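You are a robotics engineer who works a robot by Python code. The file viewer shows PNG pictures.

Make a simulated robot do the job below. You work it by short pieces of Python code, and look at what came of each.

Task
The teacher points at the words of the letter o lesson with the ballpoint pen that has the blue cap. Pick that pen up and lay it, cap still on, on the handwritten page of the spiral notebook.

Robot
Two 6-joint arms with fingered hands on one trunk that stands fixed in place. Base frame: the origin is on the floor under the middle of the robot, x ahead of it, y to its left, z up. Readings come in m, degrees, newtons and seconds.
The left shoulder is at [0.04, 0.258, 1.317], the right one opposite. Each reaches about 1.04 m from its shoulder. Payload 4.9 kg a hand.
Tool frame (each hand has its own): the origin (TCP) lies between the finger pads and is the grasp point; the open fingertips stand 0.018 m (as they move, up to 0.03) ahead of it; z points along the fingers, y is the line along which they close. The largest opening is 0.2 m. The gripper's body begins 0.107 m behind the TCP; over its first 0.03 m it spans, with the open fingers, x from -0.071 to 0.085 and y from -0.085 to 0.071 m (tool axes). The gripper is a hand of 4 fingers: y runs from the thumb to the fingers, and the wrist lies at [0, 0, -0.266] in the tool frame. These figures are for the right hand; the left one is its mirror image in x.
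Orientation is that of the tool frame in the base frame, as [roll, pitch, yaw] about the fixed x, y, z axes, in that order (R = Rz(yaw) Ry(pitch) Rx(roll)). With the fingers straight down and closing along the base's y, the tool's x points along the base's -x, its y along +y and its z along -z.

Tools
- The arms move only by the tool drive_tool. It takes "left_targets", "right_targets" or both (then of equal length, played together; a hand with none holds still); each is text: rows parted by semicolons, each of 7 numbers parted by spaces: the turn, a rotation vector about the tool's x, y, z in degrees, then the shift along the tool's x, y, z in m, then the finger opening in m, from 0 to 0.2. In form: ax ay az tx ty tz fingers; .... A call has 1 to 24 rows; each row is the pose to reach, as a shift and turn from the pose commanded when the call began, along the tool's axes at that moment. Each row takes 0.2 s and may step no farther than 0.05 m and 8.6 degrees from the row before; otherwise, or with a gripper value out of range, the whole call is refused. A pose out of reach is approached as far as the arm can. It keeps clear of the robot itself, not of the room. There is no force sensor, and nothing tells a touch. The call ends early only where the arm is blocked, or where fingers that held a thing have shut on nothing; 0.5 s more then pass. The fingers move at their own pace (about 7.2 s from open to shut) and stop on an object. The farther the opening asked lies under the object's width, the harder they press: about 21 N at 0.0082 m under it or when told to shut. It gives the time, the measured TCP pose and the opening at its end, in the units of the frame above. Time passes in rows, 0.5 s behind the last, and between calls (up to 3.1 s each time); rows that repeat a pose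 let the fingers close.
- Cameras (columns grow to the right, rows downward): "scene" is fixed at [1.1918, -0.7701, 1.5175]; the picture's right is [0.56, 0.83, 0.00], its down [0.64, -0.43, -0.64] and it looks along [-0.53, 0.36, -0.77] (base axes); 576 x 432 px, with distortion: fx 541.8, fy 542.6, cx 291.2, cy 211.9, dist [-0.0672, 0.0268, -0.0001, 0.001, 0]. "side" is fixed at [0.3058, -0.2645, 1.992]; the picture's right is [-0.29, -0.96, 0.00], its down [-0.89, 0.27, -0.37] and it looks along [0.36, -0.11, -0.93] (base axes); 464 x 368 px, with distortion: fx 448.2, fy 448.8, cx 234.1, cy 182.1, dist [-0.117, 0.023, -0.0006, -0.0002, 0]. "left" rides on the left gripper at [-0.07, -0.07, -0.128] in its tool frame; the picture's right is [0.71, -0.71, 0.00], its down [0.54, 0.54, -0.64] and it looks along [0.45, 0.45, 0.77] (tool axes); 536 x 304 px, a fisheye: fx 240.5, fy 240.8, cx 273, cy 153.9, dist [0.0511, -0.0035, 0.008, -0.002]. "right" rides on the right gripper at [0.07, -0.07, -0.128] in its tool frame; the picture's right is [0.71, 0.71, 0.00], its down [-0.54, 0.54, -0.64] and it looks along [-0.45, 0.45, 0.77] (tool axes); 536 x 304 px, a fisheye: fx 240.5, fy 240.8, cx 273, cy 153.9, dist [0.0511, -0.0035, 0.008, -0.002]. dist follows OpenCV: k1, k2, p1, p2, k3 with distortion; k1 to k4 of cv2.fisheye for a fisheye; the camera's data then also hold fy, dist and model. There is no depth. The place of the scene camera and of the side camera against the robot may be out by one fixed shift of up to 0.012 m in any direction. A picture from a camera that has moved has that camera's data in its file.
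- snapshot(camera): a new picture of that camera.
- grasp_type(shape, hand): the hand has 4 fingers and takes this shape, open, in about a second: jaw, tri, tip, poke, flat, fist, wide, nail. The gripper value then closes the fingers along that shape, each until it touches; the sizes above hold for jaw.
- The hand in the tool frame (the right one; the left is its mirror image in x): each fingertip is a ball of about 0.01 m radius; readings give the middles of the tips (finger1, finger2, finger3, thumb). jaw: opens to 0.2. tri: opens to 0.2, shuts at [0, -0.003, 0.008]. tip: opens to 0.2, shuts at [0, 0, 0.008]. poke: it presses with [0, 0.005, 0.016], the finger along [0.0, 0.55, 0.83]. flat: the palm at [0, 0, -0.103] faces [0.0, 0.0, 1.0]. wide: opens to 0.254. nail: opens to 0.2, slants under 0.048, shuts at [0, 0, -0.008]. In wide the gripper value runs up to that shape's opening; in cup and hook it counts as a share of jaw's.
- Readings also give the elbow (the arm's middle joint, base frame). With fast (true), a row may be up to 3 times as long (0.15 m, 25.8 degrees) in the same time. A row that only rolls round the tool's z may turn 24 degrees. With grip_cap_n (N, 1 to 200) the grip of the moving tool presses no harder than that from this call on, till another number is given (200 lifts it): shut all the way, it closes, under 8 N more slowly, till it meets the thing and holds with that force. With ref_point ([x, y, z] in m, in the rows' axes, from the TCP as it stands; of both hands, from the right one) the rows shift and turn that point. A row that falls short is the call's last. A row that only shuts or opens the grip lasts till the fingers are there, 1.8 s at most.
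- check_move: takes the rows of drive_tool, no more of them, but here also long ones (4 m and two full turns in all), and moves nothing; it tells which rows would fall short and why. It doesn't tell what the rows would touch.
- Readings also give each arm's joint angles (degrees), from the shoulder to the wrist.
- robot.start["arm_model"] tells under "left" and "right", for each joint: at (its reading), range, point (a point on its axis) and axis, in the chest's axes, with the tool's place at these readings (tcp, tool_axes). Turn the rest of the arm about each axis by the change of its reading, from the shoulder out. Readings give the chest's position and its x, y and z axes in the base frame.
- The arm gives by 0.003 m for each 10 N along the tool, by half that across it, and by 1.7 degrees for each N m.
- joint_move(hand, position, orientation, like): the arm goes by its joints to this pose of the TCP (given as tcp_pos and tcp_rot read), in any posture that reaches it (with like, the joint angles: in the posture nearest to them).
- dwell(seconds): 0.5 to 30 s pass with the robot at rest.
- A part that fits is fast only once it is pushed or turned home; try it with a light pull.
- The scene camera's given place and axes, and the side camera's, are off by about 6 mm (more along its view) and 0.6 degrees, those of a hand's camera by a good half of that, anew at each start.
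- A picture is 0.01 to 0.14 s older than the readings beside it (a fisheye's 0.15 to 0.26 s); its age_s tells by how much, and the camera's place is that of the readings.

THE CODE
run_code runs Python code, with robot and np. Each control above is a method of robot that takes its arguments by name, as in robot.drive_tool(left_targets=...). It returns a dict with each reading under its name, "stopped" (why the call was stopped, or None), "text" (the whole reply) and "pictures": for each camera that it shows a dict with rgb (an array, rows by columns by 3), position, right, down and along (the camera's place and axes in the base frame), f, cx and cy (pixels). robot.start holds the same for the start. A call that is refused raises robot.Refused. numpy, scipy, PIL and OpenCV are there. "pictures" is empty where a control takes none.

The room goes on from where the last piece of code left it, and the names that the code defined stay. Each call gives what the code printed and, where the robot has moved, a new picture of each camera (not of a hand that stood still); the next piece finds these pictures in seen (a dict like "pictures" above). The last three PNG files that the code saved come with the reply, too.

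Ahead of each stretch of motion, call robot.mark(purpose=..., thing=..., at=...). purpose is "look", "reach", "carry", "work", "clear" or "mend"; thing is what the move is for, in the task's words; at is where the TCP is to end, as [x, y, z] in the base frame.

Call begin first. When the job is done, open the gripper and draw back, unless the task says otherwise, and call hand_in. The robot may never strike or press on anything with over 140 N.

Request:
begin()

```text
The code runs in /workdir/runs/start0.
time_s: 0.0
left_tcp_pos: [0.7366, -0.0406, 0.8918]
left_tcp_rot: [-180.0, 0.0, 149.9]
left_finger_gap: 0.1997
left_shape: jaw
left_fingertips: [[-0.1097, -0.0003, 0.0078], [0.0003, 0.1101, 0.0082], [0.1099, 0.0002, 0.0087], [-0.0004, -0.1094, 0.0084]]
left_joint angles: [69.8, -22.9, 0.0, 13.0, 23.7, -101.6, 113.9]
left_elbow: [0.3744, 0.1125, 1.228]
right_tcp_pos: [0.4868, -0.5532, 1.0097]
right_tcp_rot: [180.0, 0.0, 149.9]
right_finger_gap: 0.1996
right_shape: jaw
right_fingertips: [[0.1091, 0.0003, 0.0081], [-0.0001, 0.1085, 0.008], [-0.1092, 0.0008, 0.0087], [-0.0002, -0.1102, 0.0075]]
right_joint angles: [-22.5, 114.1, 0.0, 101.8, -91.8, 74.4, 111.4]
right_elbow: [0.1248, -0.5967, 1.4456]
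chest position: [-0.0001, -0.0011, 1.3161]
chest axes: [[1.0, 0.0, 0.0], [0.0, 1.0, 0.0], [0.0, 0.0, 1.0]]
at 0 s; pictures: scene, right, left, side
```

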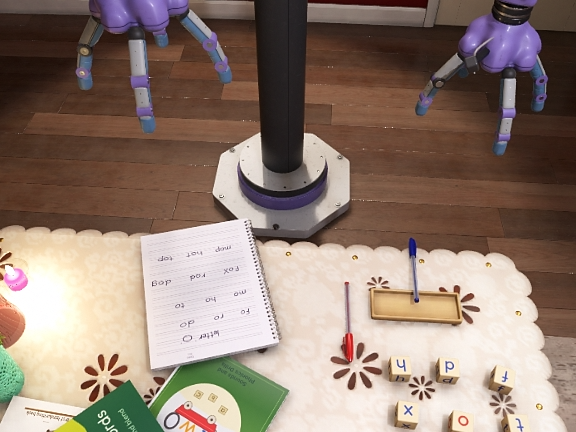

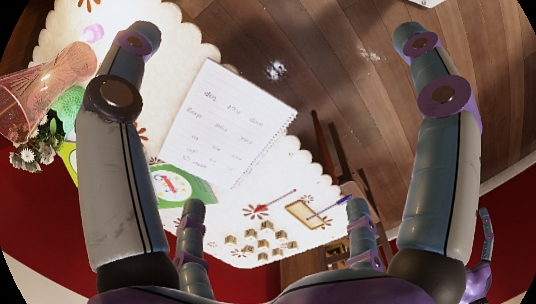

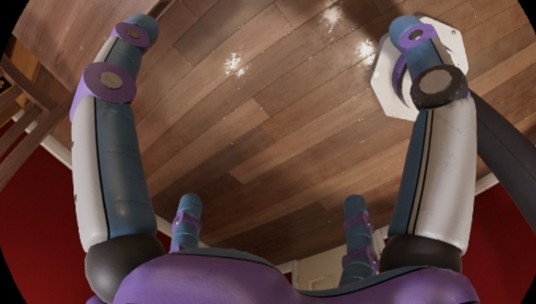

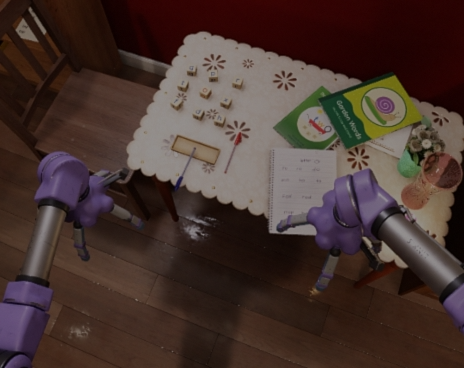

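```python
from PIL import Image
import cv2
P=robot.start['pictures']
for k,v in P.items():
    print(k,{a:(b if a!='rgb' else b.shape) for a,b in v.items()})
print(robot.start['arm_model'])
def crop(pic,box,s,name):
    im=Image.fromarray(pic['rgb']).crop(box)
    im=im.resize((im.width*s,im.height*s),Image.BICUBIC); im.save(name)
crop(P['scene'],(320,220,500,380),6,'a.png')
crop(P['side'],(140,110,270,220),8,'b.png')
crop(P['right'],(230,160,380,270),7,'c.png')
```

```text
scene {'position': array([ 1.1918, -0.7701,  1.5175]), 'right': array([0.5592, 0.829 , 0.    ]), 'down': array([ 0.6354, -0.4285, -0.6424]), 'along': array([-0.5326,  0.3592, -0.7664]), 'f': 541.8, 'cx': 291.2, 'cy': 211.9, 'fy': 542.6, 'dist': array([-0.0672,  0.0268, -0.0001,  0.001 ,  0.    ]), 'model': 'radial', 'age_s': 0.123, 'rgb': (432, 576, 3)}
right {'position': array([ 0.3923, -0.5787,  1.1368]), 'right': array([-2.582e-01,  9.661e-01,  1.000e-04]), 'down': array([0.74  , 0.1978, 0.6429]), 'along': array([ 0.6211,  0.166 , -0.766 ]), 'f': 240.5, 'cx': 273.0, 'cy': 153.9, 'fy': 240.8, 'dist': array([ 0.0511, -0.0035,  0.008 , -0.002 ]), 'model': 'fisheye', 'age_s': 0.223, 'rgb': (304, 536, 3)}
left {'position': array([ 0.7604, -0.136 ,  1.0196]), 'right': array([-0.9664, -0.2571, -0.0018]), 'down': array([-0.1979,  0.7395,  0.6433]), 'along': array([-0.1641,  0.6221, -0.7656]), 'f': 240.5, 'cx': 273.0, 'cy': 153.9, 'fy': 240.8, 'dist': array([ 0.0511, -0.0035,  0.008 , -0.002 ]), 'model': 'fisheye', 'age_s': 0.211, 'rgb': (304, 536, 3)}
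side {'position': array([ 0.3058, -0.2645,  1.992 ]), 'right': array([-0.2877, -0.9577,  0.    ]), 'down': array([-0.8888,  0.267 , -0.3724]), 'along': array([ 0.3566, -0.1071, -0.9281]), 'f': 448.2, 'cx': 234.1, 'cy': 182.1, 'fy': 448.8, 'dist': array([-0.117 ,  0.023 , -0.0006, -0.0002,  0.    ]), 'model': 'radial', 'age_s': 0.107, 'rgb': (368, 464, 3)}
{'left': {'at': [69.81, -22.94, 0.0, 12.99, 23.72, -101.59, 113.89], 'range': [[-66.0, 170.0], [-23.0, 147.0], [0.0, 0.0], [2.0, 144.0], [-164.0, 164.0], [-164.0, 164.0], [-172.0, 172.0]], 'point': [[0.04, 0.1817, 0.0], [0.04, 0.2581, 0.0], [0.1368, 0.2145, -0.0356], [0.3739, 0.1127, -0.0878], [0.4863, 0.0615, -0.1327], [0.7351, -0.0413, -0.1594], [0.7352, -0.0413, -0.2144]], 'axis': [[0.0, -1.0, 0.0], [0.3451, 0.0, 0.9386], [0.0, 0.0, 0.0], [-0.3658, -0.9209, 0.1345], [-0.9198, 0.3797, 0.0986], [-0.7006, -0.5096, 0.4994], [-0.001, -0.0001, 1.0]], 'slides': [False, False, False, False, False, False, False], 'tcp': [0.7354, -0.0412, -0.4251], 'tool_axes': [[-0.8655, 0.5009, -0.0008], [0.5009, 0.8655, 0.0006], [0.001, 0.0001, -1.0]]}, 'right': {'at': [-22.48, 114.06, 0.0, 101.82, -91.8, 74.43, 111.41], 'range': [[-66.0, 170.0], [-23.0, 147.0], [0.0, 0.0], [2.0, 144.0], [-164.0, 164.0], [-164.0, 164.0], [-172.0, 172.0]], 'point': [[0.04, -0.1817, 0.0], [0.04, -0.2581, 0.0], [0.0575, -0.3603, 0.0422], [0.1285, -0.5989, 0.1281], [0.2507, -0.6043, 0.0801], [0.4868, -0.5537, -0.042], [0.4868, -0.5537, -0.097]], 'axis': [[0.0, -1.0, 0.0], [-0.924, 0.0, 0.3824], [0.0, 0.0, 0.0], [0.3492, 0.4077, 0.8437], [0.8725, 0.187, -0.4515], [0.131, 0.856, -0.5001], [-0.0001, 0.0001, -1.0]], 'slides': [False, False, False, False, False, False, False], 'tcp': [0.4867, -0.5537, -0.3078], 'tool_axes': [[-0.8651, 0.5017, 0.0001], [0.5017, 0.8651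, 0.0], [-0.0001, 0.0001, -1.0]]}}
at 0 s; pictures: a.png, b.png, c.png
```

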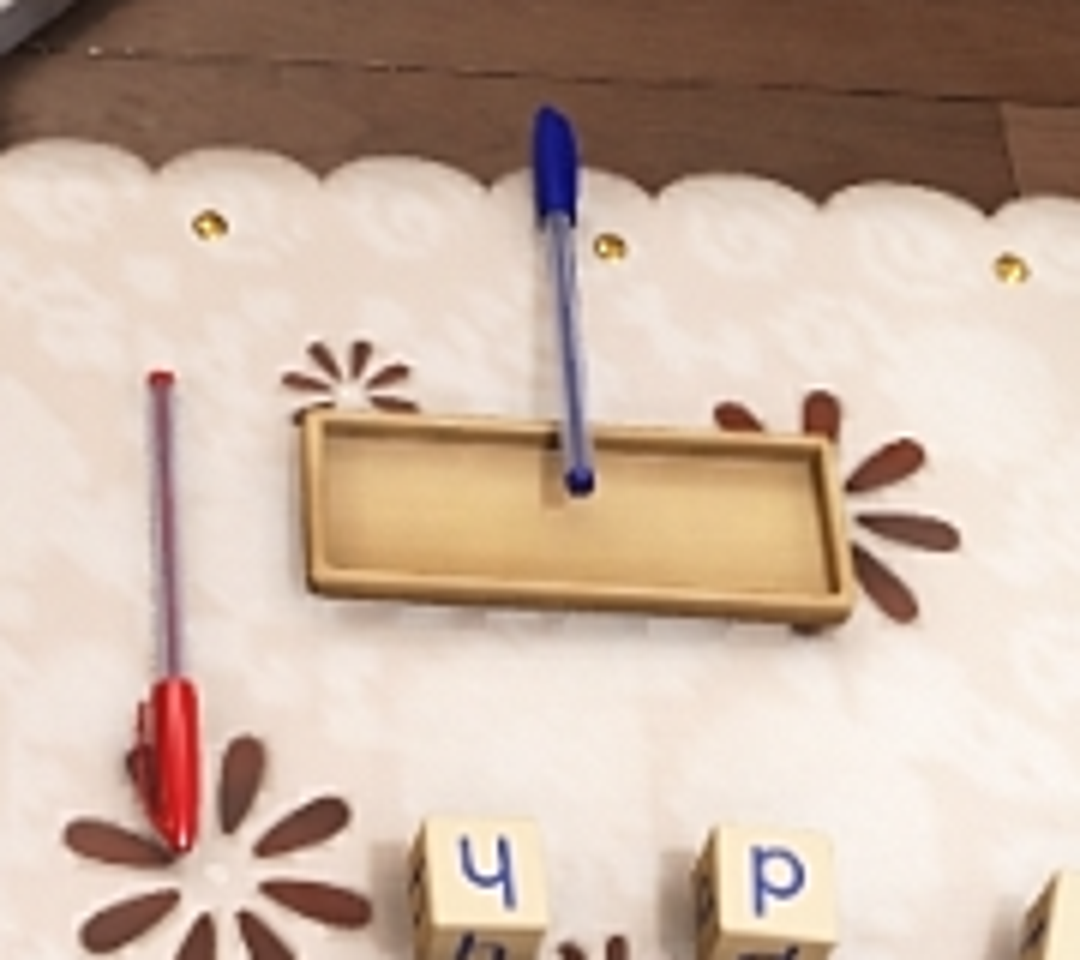

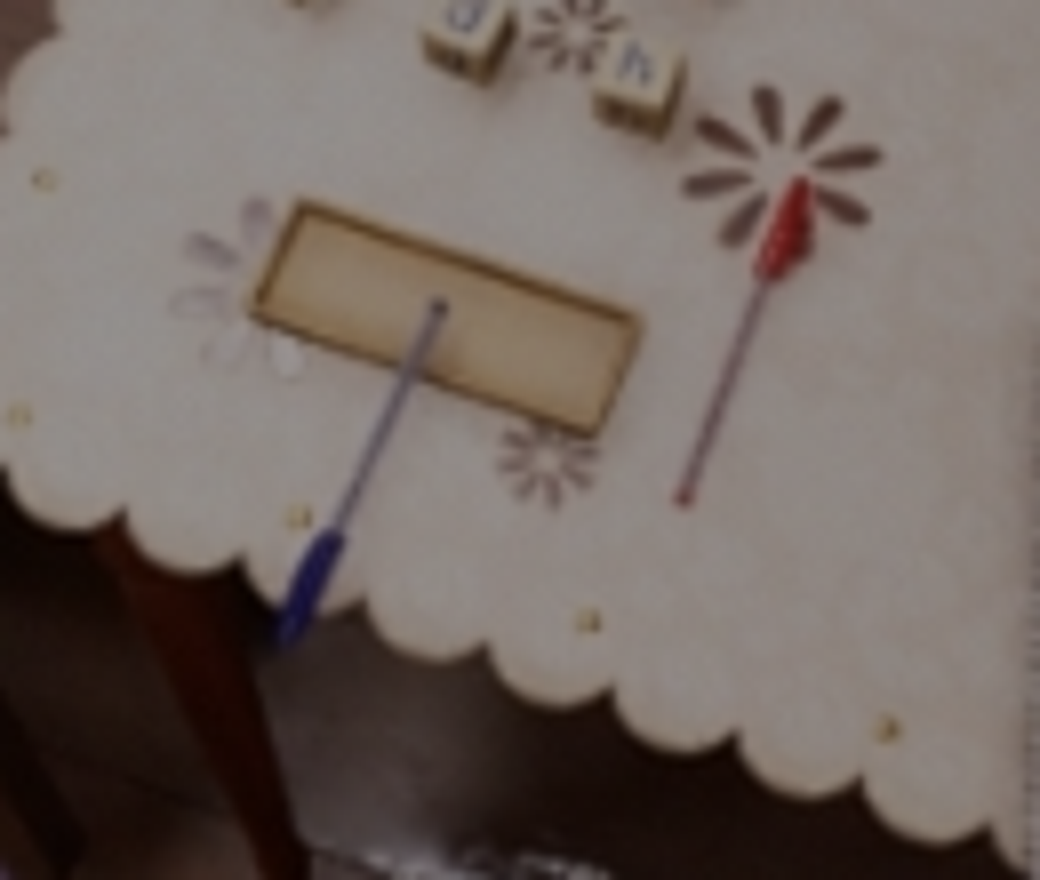

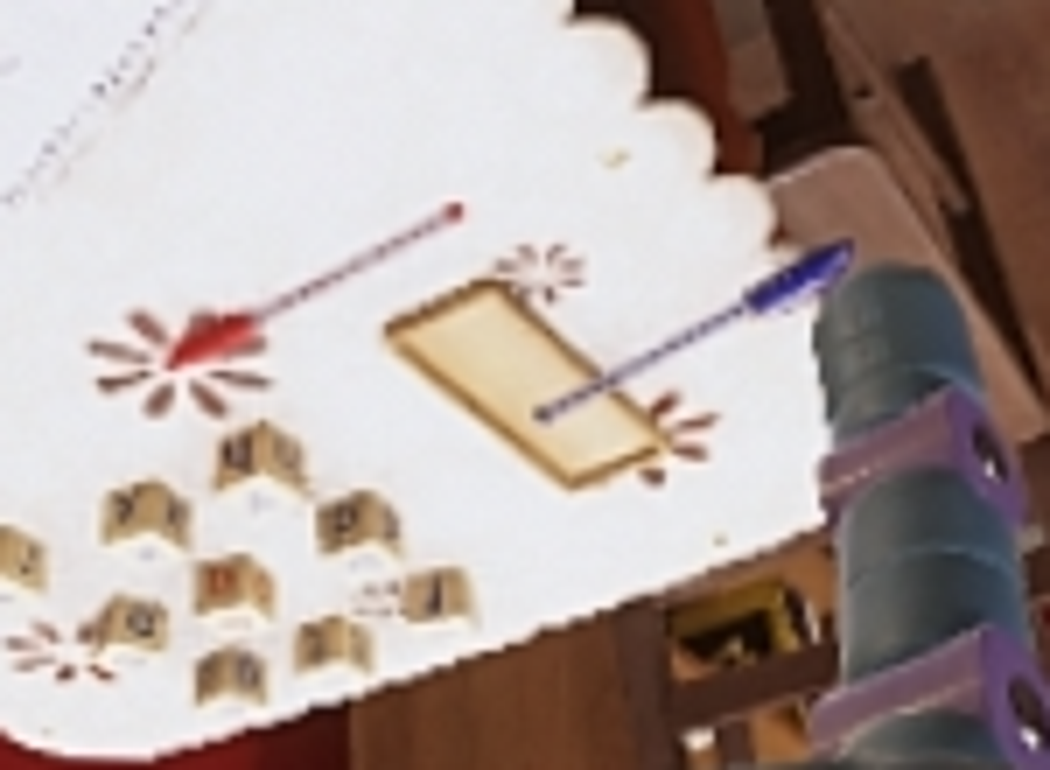

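```python
def Kof(p): return np.array([[p['f'],0,p['cx']],[0,p['fy'],p['cy']],[0,0,1.]])
def Rof(p): return np.array([p['right'],p['down'],p['along']]).T
def ray(p,uv):
    a=np.array([[uv]],float)
    if p['model']=='fisheye': n=cv2.fisheye.undistortPoints(a,Kof(p),np.array(p['dist']))[0,0]
    else: n=cv2.undistortPoints(a,Kof(p),np.array(p['dist']))[0,0]
    d=Rof(p)@np.array([n[0],n[1],1]); return np.array(p['position']),d/np.linalg.norm(d)
def proj(p,X):
    X=np.atleast_2d(X).astype(float); c=(X-p['position'])@Rof(p)
    if p['model']=='fisheye': u=cv2.fisheye.projectPoints(c[None],np.zeros(3),np.zeros(3),Kof(p),np.array(p['dist']))[0]
    else: u=cv2.projectPoints(c,np.zeros(3),np.zeros(3),Kof(p),np.array(p['dist']))[0]
    return u.reshape(-1,2)
def tri(obs):
    A=np.zeros((3,3));b=np.zeros(3);rs=[ray(p,uv) for p,uv in obs]
    for o,d in rs:
        M=np.eye(3)-np.outer(d,d);A+=M;b+=M@o
    X=np.linalg.solve(A,b)
    return X.round(4),[round(float(np.linalg.norm(np.cross(X-o,d))),4) for o,d in rs]
def onz(p,uv,z):
    o,d=ray(p,uv);return o+d*(z-o[2])/d[2]
def cp(x0,y0,s): return lambda u,v:(x0+(u+.5)/s-.5,y0+(v+.5)/s-.5)
A=cp(320,220,6);B=cp(140,110,8);C=cp(230,160,7)
F={'captip':(A(546,106),B(285,645),C(852,245)),
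'capbase':(A(556,217),B(333,535),C(752,303)),
'tail':(A(580,483),B(440,306),C(543,413)),
'redtail':(A(161,378),B(684,498),C(455,210)),
'redtip':(A(181,851),B(803,178),C(168,365)),
'stud1':(A(209,225),B(588,620),C(613,156)),
'stud2':(A(609,246),B(298,516),None),
'stud3':(A(1010,269),B(20,413),None),
'flower':(A(218,875),B(783,168),C(178,362)),
'flower2':(A(347,395),B(547,459),C(539,271)),
'trayA':(A(305,410),B(598,437),C(492,277)),
'trayB':(A(835,438),B(245,313),C(675,448)),
'trayC':(A(850,608),B(298,198),C(570,492)),
'trayD':(A(310,585),B(645,318),C(382,332)),
}
for k,v in F.items():
    obs=[(P[n],uv) for n,uv in zip(('scene','side','right'),v) if uv is not None]
    print(k,tri(obs),tri(obs[:2]))
crop(P['scene'],(120,200,320,400),5,'a.png')
crop(P['side'],(250,130,370,250),8,'b.png')
crop(P['right'],(140,40,320,210),6,'c.png')
```

```text
captip (array([ 0.816 , -0.2396,  0.7193]), [0.0081, 0.0088, 0.0017]) (array([ 0.8154, -0.2387,  0.7193]), [0.0084, 0.0084])
capbase (array([ 0.8519, -0.2686,  0.7252]), [0.0085, 0.0092, 0.0016]) (array([ 0.8513, -0.2677,  0.7249]), [0.0088, 0.0088])
tail (array([ 0.9281, -0.3316,  0.7365]), [0.0081, 0.0089, 0.0012]) (array([ 0.9278, -0.331 ,  0.7369]), [0.0085, 0.0085])
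redtail (array([ 0.8294, -0.4018,  0.7233]), [0.0074, 0.0089, 0.0022]) (array([ 0.829 , -0.4007,  0.7237]), [0.0081, 0.0081])
redtip (array([ 0.9479, -0.4861,  0.7255]), [0.008, 0.0091, 0.0015]) (array([ 0.9477, -0.4852,  0.725 ]), [0.0085, 0.0085])
stud1 (array([ 0.7927, -0.3534,  0.7184]), [0.0084, 0.0095, 0.0015]) (array([ 0.7924, -0.3527,  0.719 ]), [0.009, 0.009])
stud2 (array([ 0.8655, -0.2569,  0.7181]), [0.0093, 0.0093]) (array([ 0.8655, -0.2569,  0.7181]), [0.0093, 0.0093])
stud3 (array([ 0.9394, -0.162 ,  0.7173]), [0.009, 0.009]) (array([ 0.9394, -0.162 ,  0.7173]), [0.009, 0.009])
flower (array([ 0.9569, -0.4804,  0.7181]), [0.0077, 0.0094, 0.002]) (array([ 0.9568, -0.4797,  0.72  ]), [0.0085, 0.0085])
flower2 (array([ 0.8618, -0.3565,  0.7175]), [0.0088, 0.0097, 0.0014]) (array([ 0.8616, -0.3557,  0.7177]), [0.0093, 0.0093])
trayA (array([ 0.862 , -0.376 ,  0.7253]), [0.0068, 0.0085, 0.0023]) (array([ 0.8618, -0.3752,  0.7269]), [0.0076, 0.0076])
trayB (array([ 0.9539, -0.2569,  0.7262]), [0.0066, 0.0074, 0.0018]) (array([ 0.9534, -0.2558,  0.7257]), [0.0069, 0.0069])
trayC (array([ 0.9961, -0.2907,  0.7269]), [0.0086, 0.0092, 0.0018]) (array([ 0.9957, -0.2894,  0.7253]), [0.0088, 0.0088])
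trayD (array([ 0.9061, -0.4082,  0.7243]), [0.0083, 0.009, 0.001]) (array([ 0.906 , -0.4077,  0.7248]), [0.0087, 0.0087])
at 0 s; pictures: a.png, b.png, c.png
```

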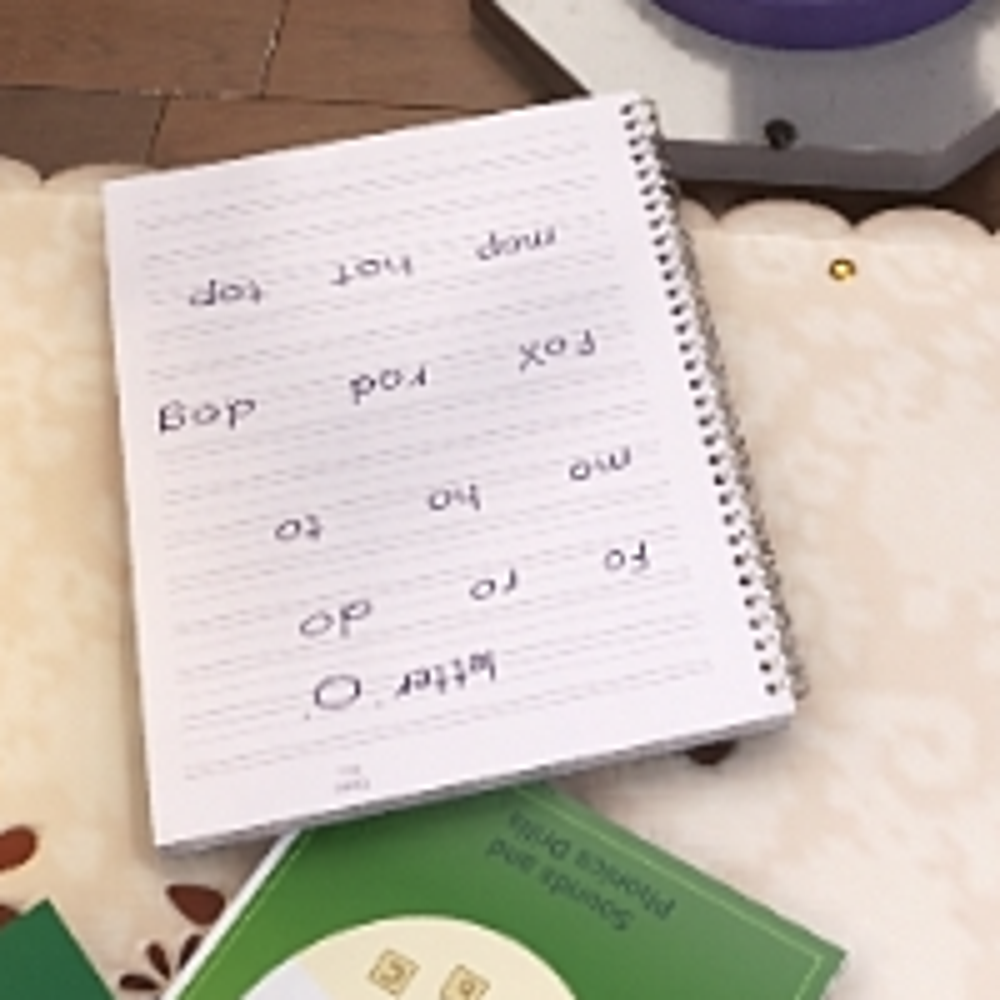

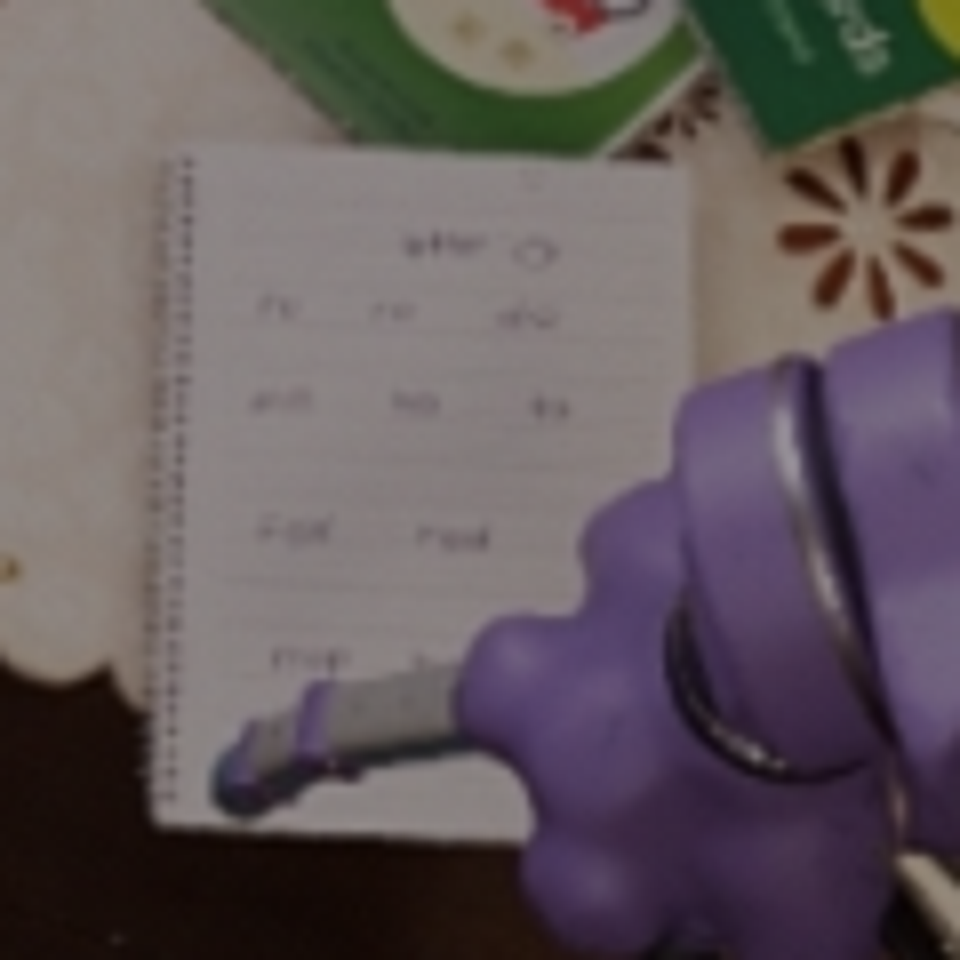

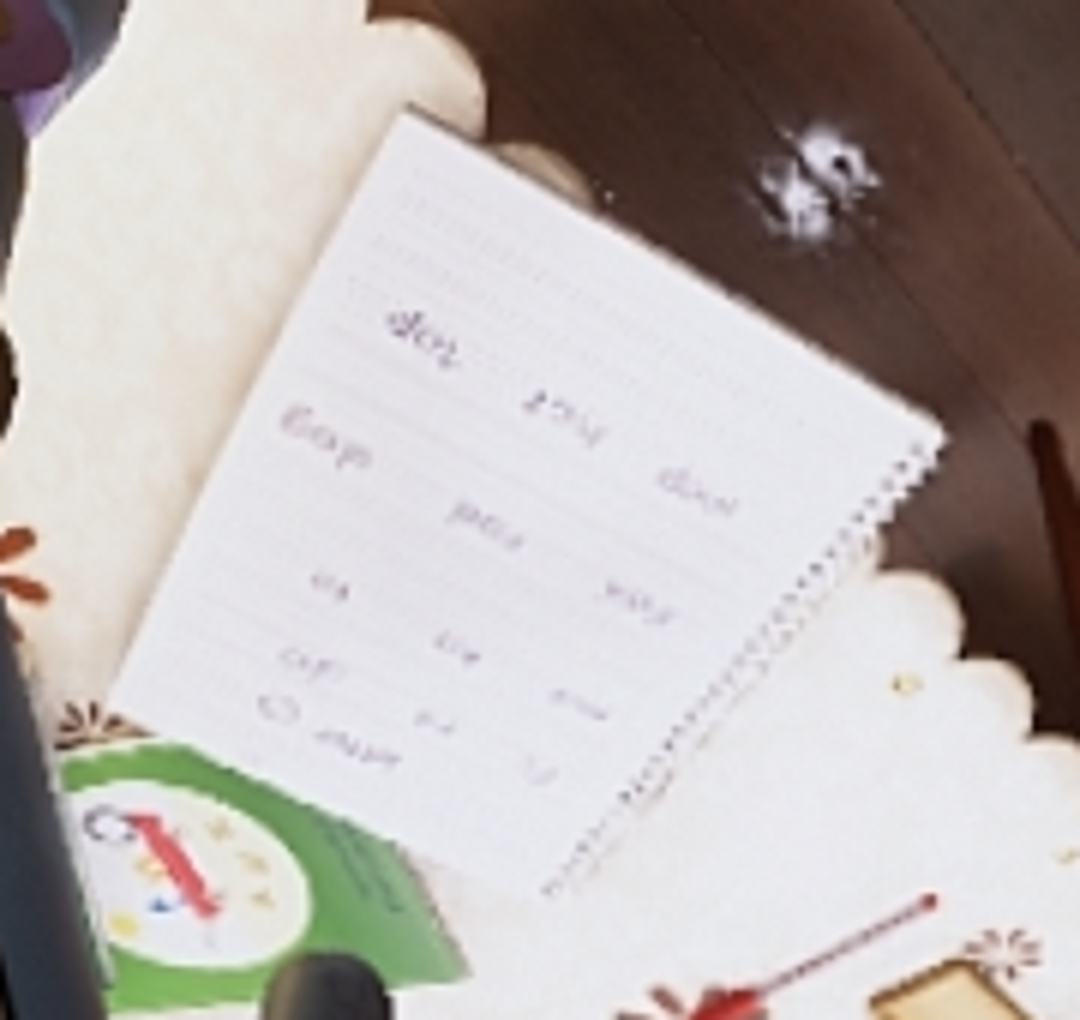

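```python
from scipy.spatial.transform import Rotation as Ro
A2=cp(120,200,5);B2=cp(250,130,8);C2=cp(140,40,6)
F.update({'nb1':(A2(104,185),None,C2(403,112)),
'nb2':(A2(645,92),B2(155,823),C2(946,434)),
'nb3':(A2(793,710),B2(170,145),None),
'nb4':(A2(156,846),B2(690,163),C2(108,705)),
'O':(A2(338,692),B2(535,254),C2(279,709)),
'stud0':(A2(842,269),B2(7,570),C2(905,684)),
'rod':(A2(389,383),B2(454,538),C2(486,526)),
'ho':(A2(455,497),B2(417,404),C2(457,648)),
})
for k in ['nb1','nb2','nb3','nb4','O','stud0','rod','ho']:
    v=F[k]
    obs=[(P[n],uv) for n,uv in zip(('scene','side','right'),v) if uv is not None]
    print(k,tri(obs))
def Rt(r): return Ro.from_euler('xyz',r,degrees=True).as_matrix()
S=robot.start
tips={h:np.array(S[h+'_tcp_pos'])+np.array(S[h+'_fingertips'])@Rt(S[h+'_tcp_rot']).T for h in('left','right')}
from PIL import ImageDraw
def show(pic,box,s,name,pts=None,gain=1):
    im=Image.fromarray(np.clip(pic['rgb']*float(gain),0,255).astype('uint8')).crop(box)
    im=im.resize((im.width*s,im.height*s),Image.BICUBIC)
    if pts is not None:
        d=ImageDraw.Draw(im)
        for u,v in proj(pic,pts):
            x=(u-box[0]+.5)*s-.5;y=(v-box[1]+.5)*s-.5
            d.ellipse((x-3,y-3,x+3,y+3),outline=(0,255,0))
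    im.save(name)
al=np.vstack(list(tips.values()))
show(P['scene'],(60,0,260,150),5,'a.png',al)
show(P['scene'],(390,20,576,170),5,'b.png',al)
show(P['side'],(50,150,400,320),4,'c.png',al,2)
```

```text
nb1 (array([ 0.5407, -0.661 ,  0.7313]), [0.0031, 0.0031])
nb2 (array([ 0.6102, -0.469 ,  0.723 ]), [0.0052, 0.0064, 0.0017])
nb3 (array([ 0.8618, -0.5609,  0.735 ]), [0.0095, 0.0095])
nb4 (array([ 0.7943, -0.7503,  0.7407]), [0.0072, 0.0078, 0.0015])
O (array([ 0.7774, -0.6798,  0.7385]), [0.0073, 0.0081, 0.0008])
stud0 (array([ 0.719 , -0.4489,  0.7194]), [0.0077, 0.0087, 0.0015])
rod (array([ 0.6792, -0.6113,  0.7323]), [0.0068, 0.0081, 0.0014])
ho (array([ 0.7331, -0.615 ,  0.7349]), [0.0064, 0.0076, 0.0012])
at 0 s; pictures: a.png, b.png, c.png
```

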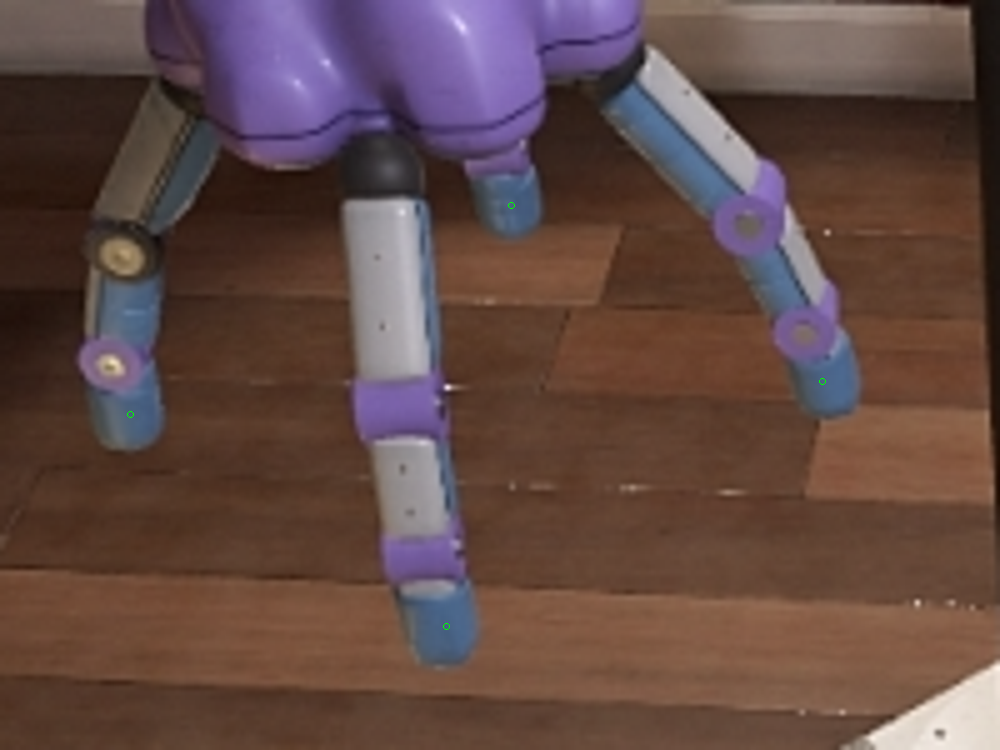

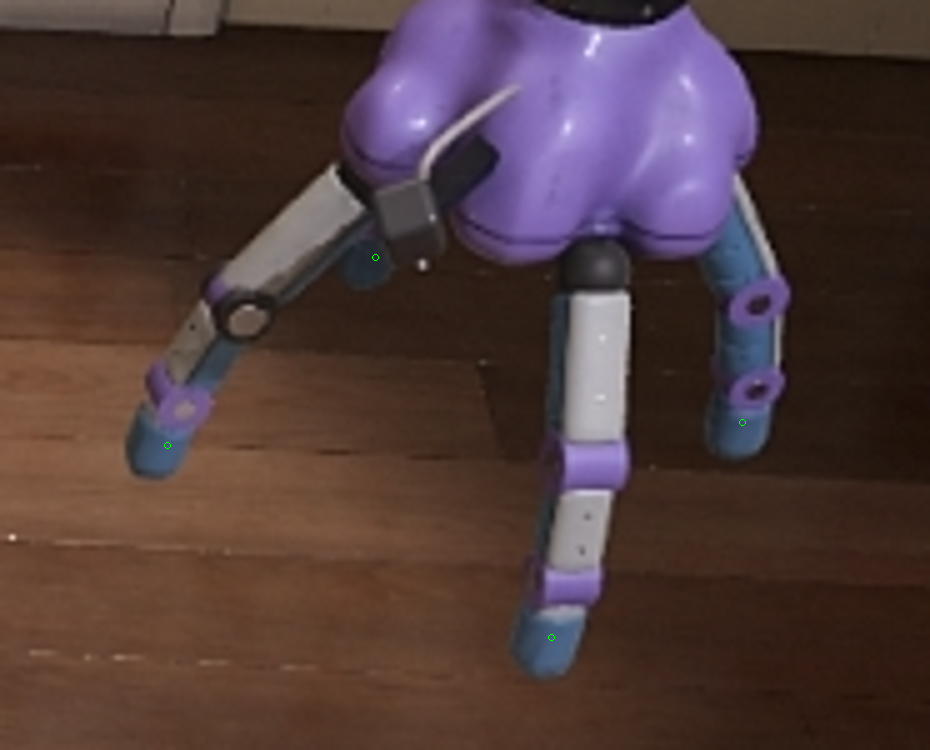

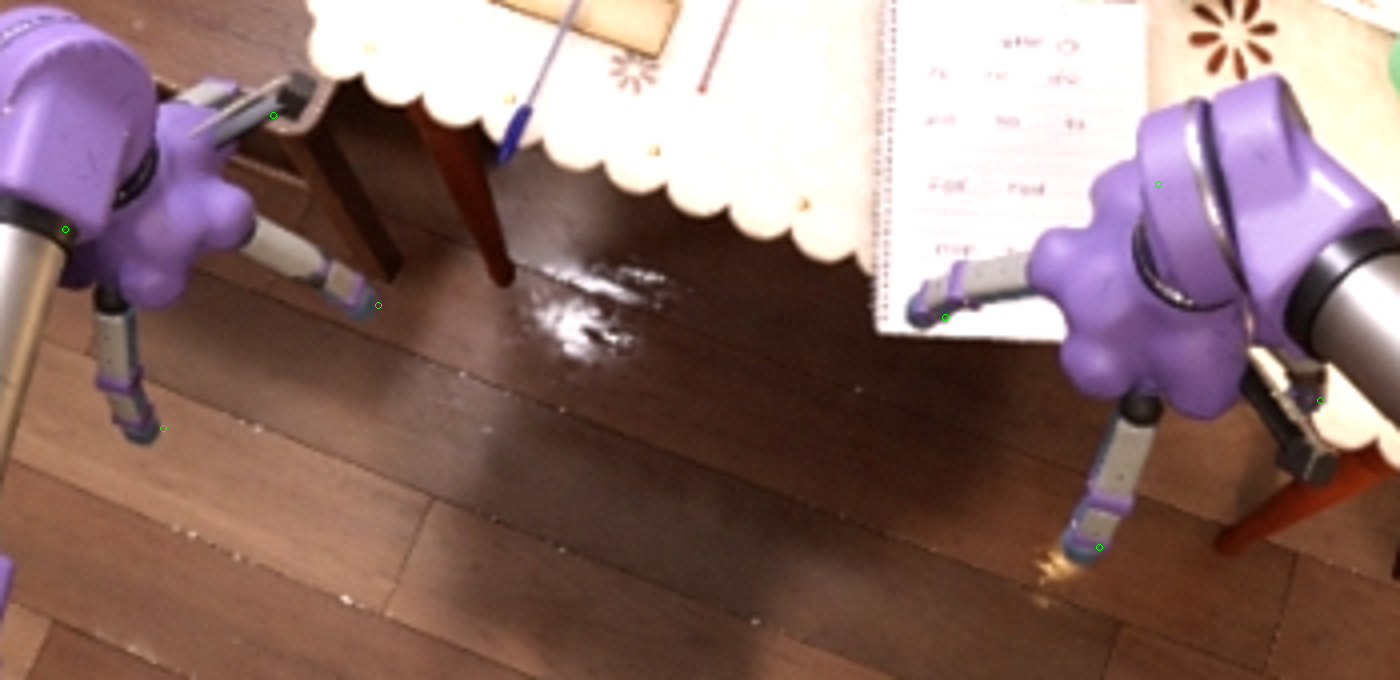

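```python
from scipy.optimize import least_squares
A3=cp(60,0,5);A4=cp(390,20,5);B3=cp(50,150,4)
def nearest(pic,uv):
    pr=proj(pic,al);return al[np.argmin(np.linalg.norm(pr-uv,axis=1))]
known=[('scene',uv,nearest(P['scene'],uv)) for uv in [A3(127,417),A3(510,208),A3(826,385),A3(443,630),A4(156,451),A4(368,264),A4(547,647),A4(737,431)]]
known+=[('side',uv,nearest(P['side'],uv)) for uv in [B3(141,429),B3(358,305),B3(925,311),B3(1080,544)]]
PICS={'scene':(P['scene'],'scene'),'side':(P['side'],'side'),'right':(P['right'],'right')}
OBS={k:{n:uv for n,uv in zip(('scene','side','right'),v) if uv is not None} for k,v in F.items()}
def corr(p,c):
    q=dict(p);R=Rof(p);R2=R@Ro.from_rotvec(c[3:]).as_matrix()
    q['position']=p['position']+R@c[:3];q['right'],q['down'],q['along']=R2.T;return q
cams=['scene','side','right','left']
def BA(flat=('stud0','stud1','stud2','stud3')):
    keys=[k for k in OBS if len(OBS[k])>1]
    X0=np.array([tri([(PICS[n][0],uv) for n,uv in OBS[k].items()])[0] for k in keys])
    def res(x):
        c=dict(zip(cams,x[:24].reshape(4,6)));X=x[24:].reshape(-1,3);r=[]
        Q={n:corr(p,c[m]) for n,(p,m) in PICS.items()}
        for n in Q:
            idx=[i for i,k in enumerate(keys) if n in OBS[k]]
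            if idx:
                w=np.array([1.2 if keys[i].startswith(('tray','nb','captip','redtip')) else .5 for i in idx])[:,None]
                r+=list(((proj(Q[n],X[idx])-np.array([OBS[keys[i]][n] for i in idx]))/w).ravel())
        for n,uv,Xk in known: r+=list((proj(Q[n],Xk)[0]-uv)/0.8)
        for m in cams:
            s=(.008,.0105) if m in('scene','side') else (.003,.006)
            r+=list(c[m][:3]/s[0])+list(c[m][3:]/s[1])
        z=np.array([X[keys.index(k),2] for k in flat]);r+=list((z-z.mean())/.0005)
        return np.array(r)
    s=least_squares(res,np.r_[np.zeros(24),X0.ravel()],x_scale=.01)
    cov=np.linalg.inv(s.jac.T@s.jac);sd=np.sqrt(np.diag(cov))[24:].reshape(-1,3)
    c=dict(zip(cams,s.x[:24].reshape(4,6)));X=dict(zip(keys,s.x[24:].reshape(-1,3)))
    print('cost',s.cost,len(s.fun))
    for m in cams: print(m,c[m][:3].round(4),np.degrees(c[m][3:]).round(2))
    for k,e in zip(keys,sd): print(k,X[k].round(4),e.round(4))
    return c,X
CC,X=BA()
d=X['captip']-X['tail'];print(np.linalg.norm(d),np.degrees(np.arctan2(d[1],d[0])))
```

```text
cost 10.487504835757793 176
scene [-0.0031 -0.0007 -0.0008] [ 0.05  0.29 -0.12]
side [0.0044 0.0017 0.0056] [-0.03  0.41  0.06]
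right [-0.0008 -0.0019 -0.0032] [-0.06 -0.12  0.2 ]
left [ 0.  0. -0.] [-0. -0.  0.]
captip [ 0.8131 -0.2457  0.7232] [0.0021 0.0024 0.0035]
capbase [ 0.8487 -0.2748  0.7289] [0.0013 0.0014 0.0021]
tail [ 0.9246 -0.3374  0.7399] [0.0013 0.0014 0.0022]
redtail [ 0.8262 -0.4068  0.7264] [0.0014 0.0012 0.0021]
redtip [ 0.9443 -0.4914  0.728 ] [0.0021 0.002  0.0037]
stud1 [ 0.7894 -0.3589  0.7219] [0.0013 0.0012 0.0018]
stud2 [ 0.8627 -0.2643  0.7219] [0.0013 0.0014 0.0018]
stud3 [ 0.9366 -0.1703  0.722 ] [0.0013 0.0017 0.0018]
flower [ 0.9529 -0.4854  0.7209] [0.0015 0.0013 0.0025]
flower2 [ 0.8583 -0.3623  0.7207] [0.0013 0.0013 0.0022]
trayA [ 0.8587 -0.3809  0.7286] [0.0021 0.0021 0.0034]
trayB [ 0.951  -0.2627  0.7301] [0.002  0.0025 0.0037]
trayC [ 0.9925 -0.2972  0.7304] [0.002  0.0025 0.0038]
trayD [ 0.9025 -0.4137  0.7272] [0.0021 0.0021 0.0035]
nb1 [ 0.539  -0.661   0.7302] [0.0024 0.0018 0.0035]
nb2 [ 0.6077 -0.4726  0.7253] [0.0021 0.0018 0.0033]
nb3 [ 0.8577 -0.5669  0.7361] [0.0026 0.0021 0.0051]
nb4 [ 0.7903 -0.7545  0.7412] [0.0023 0.0017 0.0034]
O [ 0.774  -0.6841  0.7395] [0.0016 0.001  0.0023]
stud0 [ 0.7161 -0.4535  0.7219] [0.0014 0.0011 0.0018]
rod [ 0.6761 -0.6152  0.7337] [0.0015 0.001  0.002 ]
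ho [ 0.7299 -0.6189  0.7362] [0.0015 0.001  0.0021]
0.14526216570170963 140.55306316851375
at 0 s; pictures: none, as the robot has not moved
```

```python
pd=X['tail']-X['capbase'];pd/=np.linalg.norm(pd)
ph=np.array([pd[0],pd[1],0]);ph/=np.linalg.norm(ph);nn=np.array([-ph[1],ph[0],0]);up=np.array([0,0,1.])
print(pd,nn)
def orient(th,be,ph=ph):
    nn=np.array([-ph[1],ph[0],0])
    th,be=np.radians([th,be]);z=np.cos(be)*(np.sin(th)*ph-np.cos(th)*up)+np.sin(be)*nn
    y=nn-z*(nn@z);y/=np.linalg.norm(y);return np.array([np.cross(y,z),y,z]).T
cur=[np.array(S['right_tcp_pos']),Rt(S['right_tcp_rot'])]
def row(p,R,g,c=None):
    c=c or cur
    return ' '.join('%.5f'%v for v in [*Ro.from_matrix(c[1].T@R).as_rotvec(degrees=True),*(c[1].T@(p-c[0])),g])
G=X['capbase']+pd*0.012
for th,be in [(0,0),(20,20),(25,15),(30,10),(30,15),(35,10),(35,15),(40,8),(45,5)]:
    R=orient(th,be);p=G-0.008*R[:,2];w=p-0.266*R[:,2]
    r=robot.check_move(right_targets=row(p,R,0.04))
    print(th,be,w.round(3),np.linalg.norm(w-[.04,-.2592,1.3161]).round(4),r['text'])
```

```text
[ 0.76647953 -0.63266105  0.1106758 ] [0.63657179 0.77121745 0.        ]
0 0 [ 0.858 -0.282  1.004] 0.8756 right hand would fall short: row 1 (row 1: joint 2 at its end (1 is at the shoulder); short by 0.397 m and 7.0 degrees; no clear posture reaches the last pose from here)
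right fingertips at the last pose, as now bent (base frame): [[0.774, -0.214, 0.73], [0.927, -0.199, 0.73], [0.942, -0.352, 0.73], [0.788, -0.368, 0.73]]
20 20 [ 0.73  -0.299  0.972] 0.7722 right hand would fall short: row 1 (row 1: joint 2 at its end (1 is at the shoulder); short by 0.357 m and 19.0 degrees; another posture of the arm reaches the last pose)
right fingertips at the last pose, as now bent (base frame): [[0.779, -0.218, 0.692], [0.913, -0.196, 0.765], [0.937, -0.348, 0.767], [0.802, -0.371, 0.694]]
25 15 [ 0.726 -0.266  0.97 ] 0.7688 right hand would fall short: row 1 (row 1: joint 2 at its end (1 is at the shoulder); short by 0.365 m and 20.0 degrees; another posture of the arm reaches the last pose)
right fingertips at the last pose, as now bent (base frame): [[0.782, -0.22, 0.684], [0.916, -0.194, 0.755], [0.934, -0.346, 0.776], [0.8, -0.373, 0.704]]
30 10 [ 0.724 -0.233  0.964] 0.7694 right hand would fall short: row 1 (row 1: joint 2 at its end (1 is at the shoulder); short by 0.373 m and 22.0 degrees; another posture of the arm reaches the last pose)
right fingertips at the last pose, as now bent (base frame): [[0.785, -0.223, 0.675], [0.919, -0.194, 0.746], [0.931, -0.343, 0.784], [0.796, -0.373, 0.713]]
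30 15 [ 0.711 -0.253  0.959] 0.7596 right hand would fall short: row 1 (row 1: joint 2 at its end (1 is at the shoulder); short by 0.364 m and 22.0 degrees; another posture of the arm reaches the last pose)
right fingertips at the last pose, as now bent (base frame): [[0.785, -0.223, 0.675], [0.914, -0.193, 0.754], [0.931, -0.343, 0.784], [0.801, -0.374, 0.705]]
35 10 [ 0.708 -0.221  0.951] 0.7623 right hand would fall short: row 1 (row 1: joint 2 at its end (1 is at the shoulder); short by 0.372 m and 25.0 degrees; another posture of the arm reaches the last pose)
right fingertips at the last pose, as now bent (base frame): [[0.789, -0.226, 0.667], [0.918, -0.193, 0.745], [0.927, -0.34, 0.792], [0.797, -0.373, 0.714]]
35 15 [ 0.696 -0.24   0.947] 0.7526 right hand would fall short: row 1 (row 1: joint 2 at its end (1 is at the shoulder); short by 0.363 m and 26.0 degrees; another posture of the arm reaches the last pose)
right fingertips at the last pose, as now bent (base frame): [[0.789, -0.226, 0.667], [0.912, -0.191, 0.753], [0.927, -0.34, 0.792], [0.803, -0.375, 0.706]]
40 8 [ 0.699 -0.201  0.938] 0.762 right hand would fall short: row 1 (row 1: joint 2 at its end (1 is at the shoulder); short by 0.374 m and 29.0 degrees; another posture of the arm reaches the last pose)
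right fingertips at the last pose, as now bent (base frame): [[0.793, -0.23, 0.66], [0.919, -0.194, 0.741], [0.922, -0.336, 0.8], [0.796, -0.373, 0.718]]
45 5 [ 0.694 -0.178  0.923] 0.7671 right hand would fall short: row 1 (row 1: joint 2 at its end (1 is at the shoulder); short by 0.378 m and 32.0 degrees; no clear posture reaches the last pose from here)
right fingertips at the last pose, as now bent (base frame): [[0.798, -0.234, 0.653], [0.922, -0.195, 0.736], [0.917, -0.332, 0.807], [0.793, -0.372, 0.723]]
at 0 s; pictures: scene, side
```

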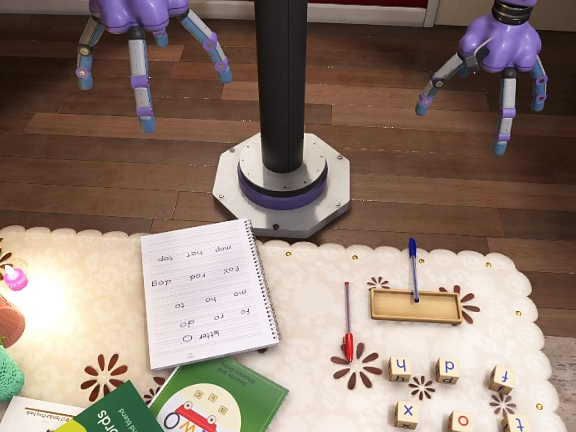

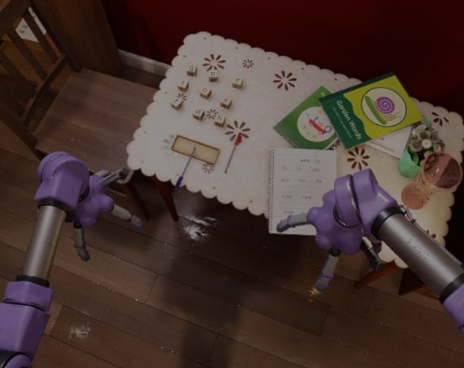

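```python
AM=S['arm_model'];CH=np.array(S['chest position'])
def fk(q,h='right'):
    m=AM[h];R=np.eye(3);t=np.zeros(3);pts=[]
    for i in range(7):
        p=np.array(m['point'][i]);a=np.array(m['axis'][i]);pts.append(R@p+t+CH)
        if np.linalg.norm(a)<.5: continue
        Ri=Ro.from_rotvec(a/np.linalg.norm(a)*np.radians(q[i]-m['at'][i])).as_matrix()
        t=t+R@(p-Ri@p);R=R@Ri
    return R@np.array(m['tcp'])+t+CH,R@np.array(m['tool_axes']).T,np.array(pts)
J=[0,1,3,4,5,6];rng=np.array(AM['right']['range'])
def ik(p,R,q0):
    def f(x):
        q=np.zeros(7);q[J]=x;a,b,_=fk(q);return np.r_[(a-p)*1000,Ro.from_matrix(b.T@R).as_rotvec()*300]
    s=least_squares(f,np.clip(np.array(q0,float)[J],rng[J,0]+.01,rng[J,1]-.01),bounds=(rng[J,0],rng[J,1]),max_nfev=60)
    q=np.zeros(7);q[J]=s.x;return q,np.linalg.norm(s.fun)
def allik(p,R,n=30):
    out=[];rs=np.random.RandomState(0)
    for i in range(n):
        q,e=ik(p,R,rs.uniform(rng[:,0],rng[:,1]))
        if e<.5 and not any(np.abs(q-o).max()<2 for o in out): out.append(q)
    return out
np.set_printoptions(suppress=True,linewidth=150)
for name,g,th,be in [('grasp',G,30,12),('pre',G+np.array([-.03,0,.07]),30,12),('place',np.array([.68,-.6,.745]),25,0),('place',np.array([.68,-.6,.745]),10,0)]:
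    R=orient(th,be);p=g-.008*R[:,2]
    print(name,th,be)
    for q in allik(p,R): print('  ',q.round(1),fk(q)[2][3].round(3))
```

```text
grasp 30 12
   [ 48.7  -1.4   0.   26.6 151.9  52.7 120.5] [ 0.342 -0.25   1.095]
   [ 48.7  -1.4   0.   26.6  -0.2 -52.8 -31.7] [ 0.342 -0.25   1.095]
pre 30 12
   [ 36.7  -1.7   0.   57.3 147.5  74.8 108.4] [ 0.289 -0.248  1.037]
   [ 36.7  -1.7   0.   57.3   9.4 -74.9 -29.8] [ 0.289 -0.248  1.037]
place 25 0
   [ 24.   27.2   0.   62.9  35.2 -79.8 -37.3] [ 0.205 -0.43   1.026]
place 10 0
   [ 39.2  26.8   0.   42.4  43.7 -90.3 -42.7] [ 0.276 -0.427  1.079]
at 0 s; pictures: none, as the robot has not moved
```

```python
robot.mark(purpose='reach',thing='ballpoint pen with the blue cap',at=[round(float(v),3) for v in G])
r=robot.grasp_type(shape='tip',hand='right');print(r['text'])
```

```text
time_s: 0.9
left_tcp_pos: [0.7366, -0.0406, 0.8918]
left_tcp_rot: [-180.0, 0.0, 149.9]
left_finger_gap: 0.1997
left_shape: jaw
left_fingertips: [[-0.1097, -0.0003, 0.0078], [0.0003, 0.1101, 0.0082], [0.1099, 0.0002, 0.0087], [-0.0004, -0.1094, 0.0084]]
left_joint angles: [69.8, -22.9, 0.0, 13.0, 23.7, -101.6, 113.9]
left_elbow: [0.3744, 0.1125, 1.228]
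right_tcp_pos: [0.4868, -0.5532, 1.0097]
right_tcp_rot: [180.0, 0.0, 149.9]
right_finger_gap: 0.1996
right_shape: tip
right_fingertips: [[0.1432, 0.0005, -0.0109], [-0.0001, 0.1085, 0.008], [-0.1445, -0.0001, -0.0116], [-0.0002, -0.1102, 0.0075]]
right_joint angles: [-22.5, 114.1, 0.0, 101.8, -91.8, 74.4, 111.4]
right_elbow: [0.1248, -0.5967, 1.4456]
chest position: [-0.0001, -0.0011, 1.3161]
chest axes: [[1.0, 0.0, 0.0], [0.0, 1.0, 0.0], [0.0, 0.0, 1.0]]
at 1 s; pictures: scene, side
```

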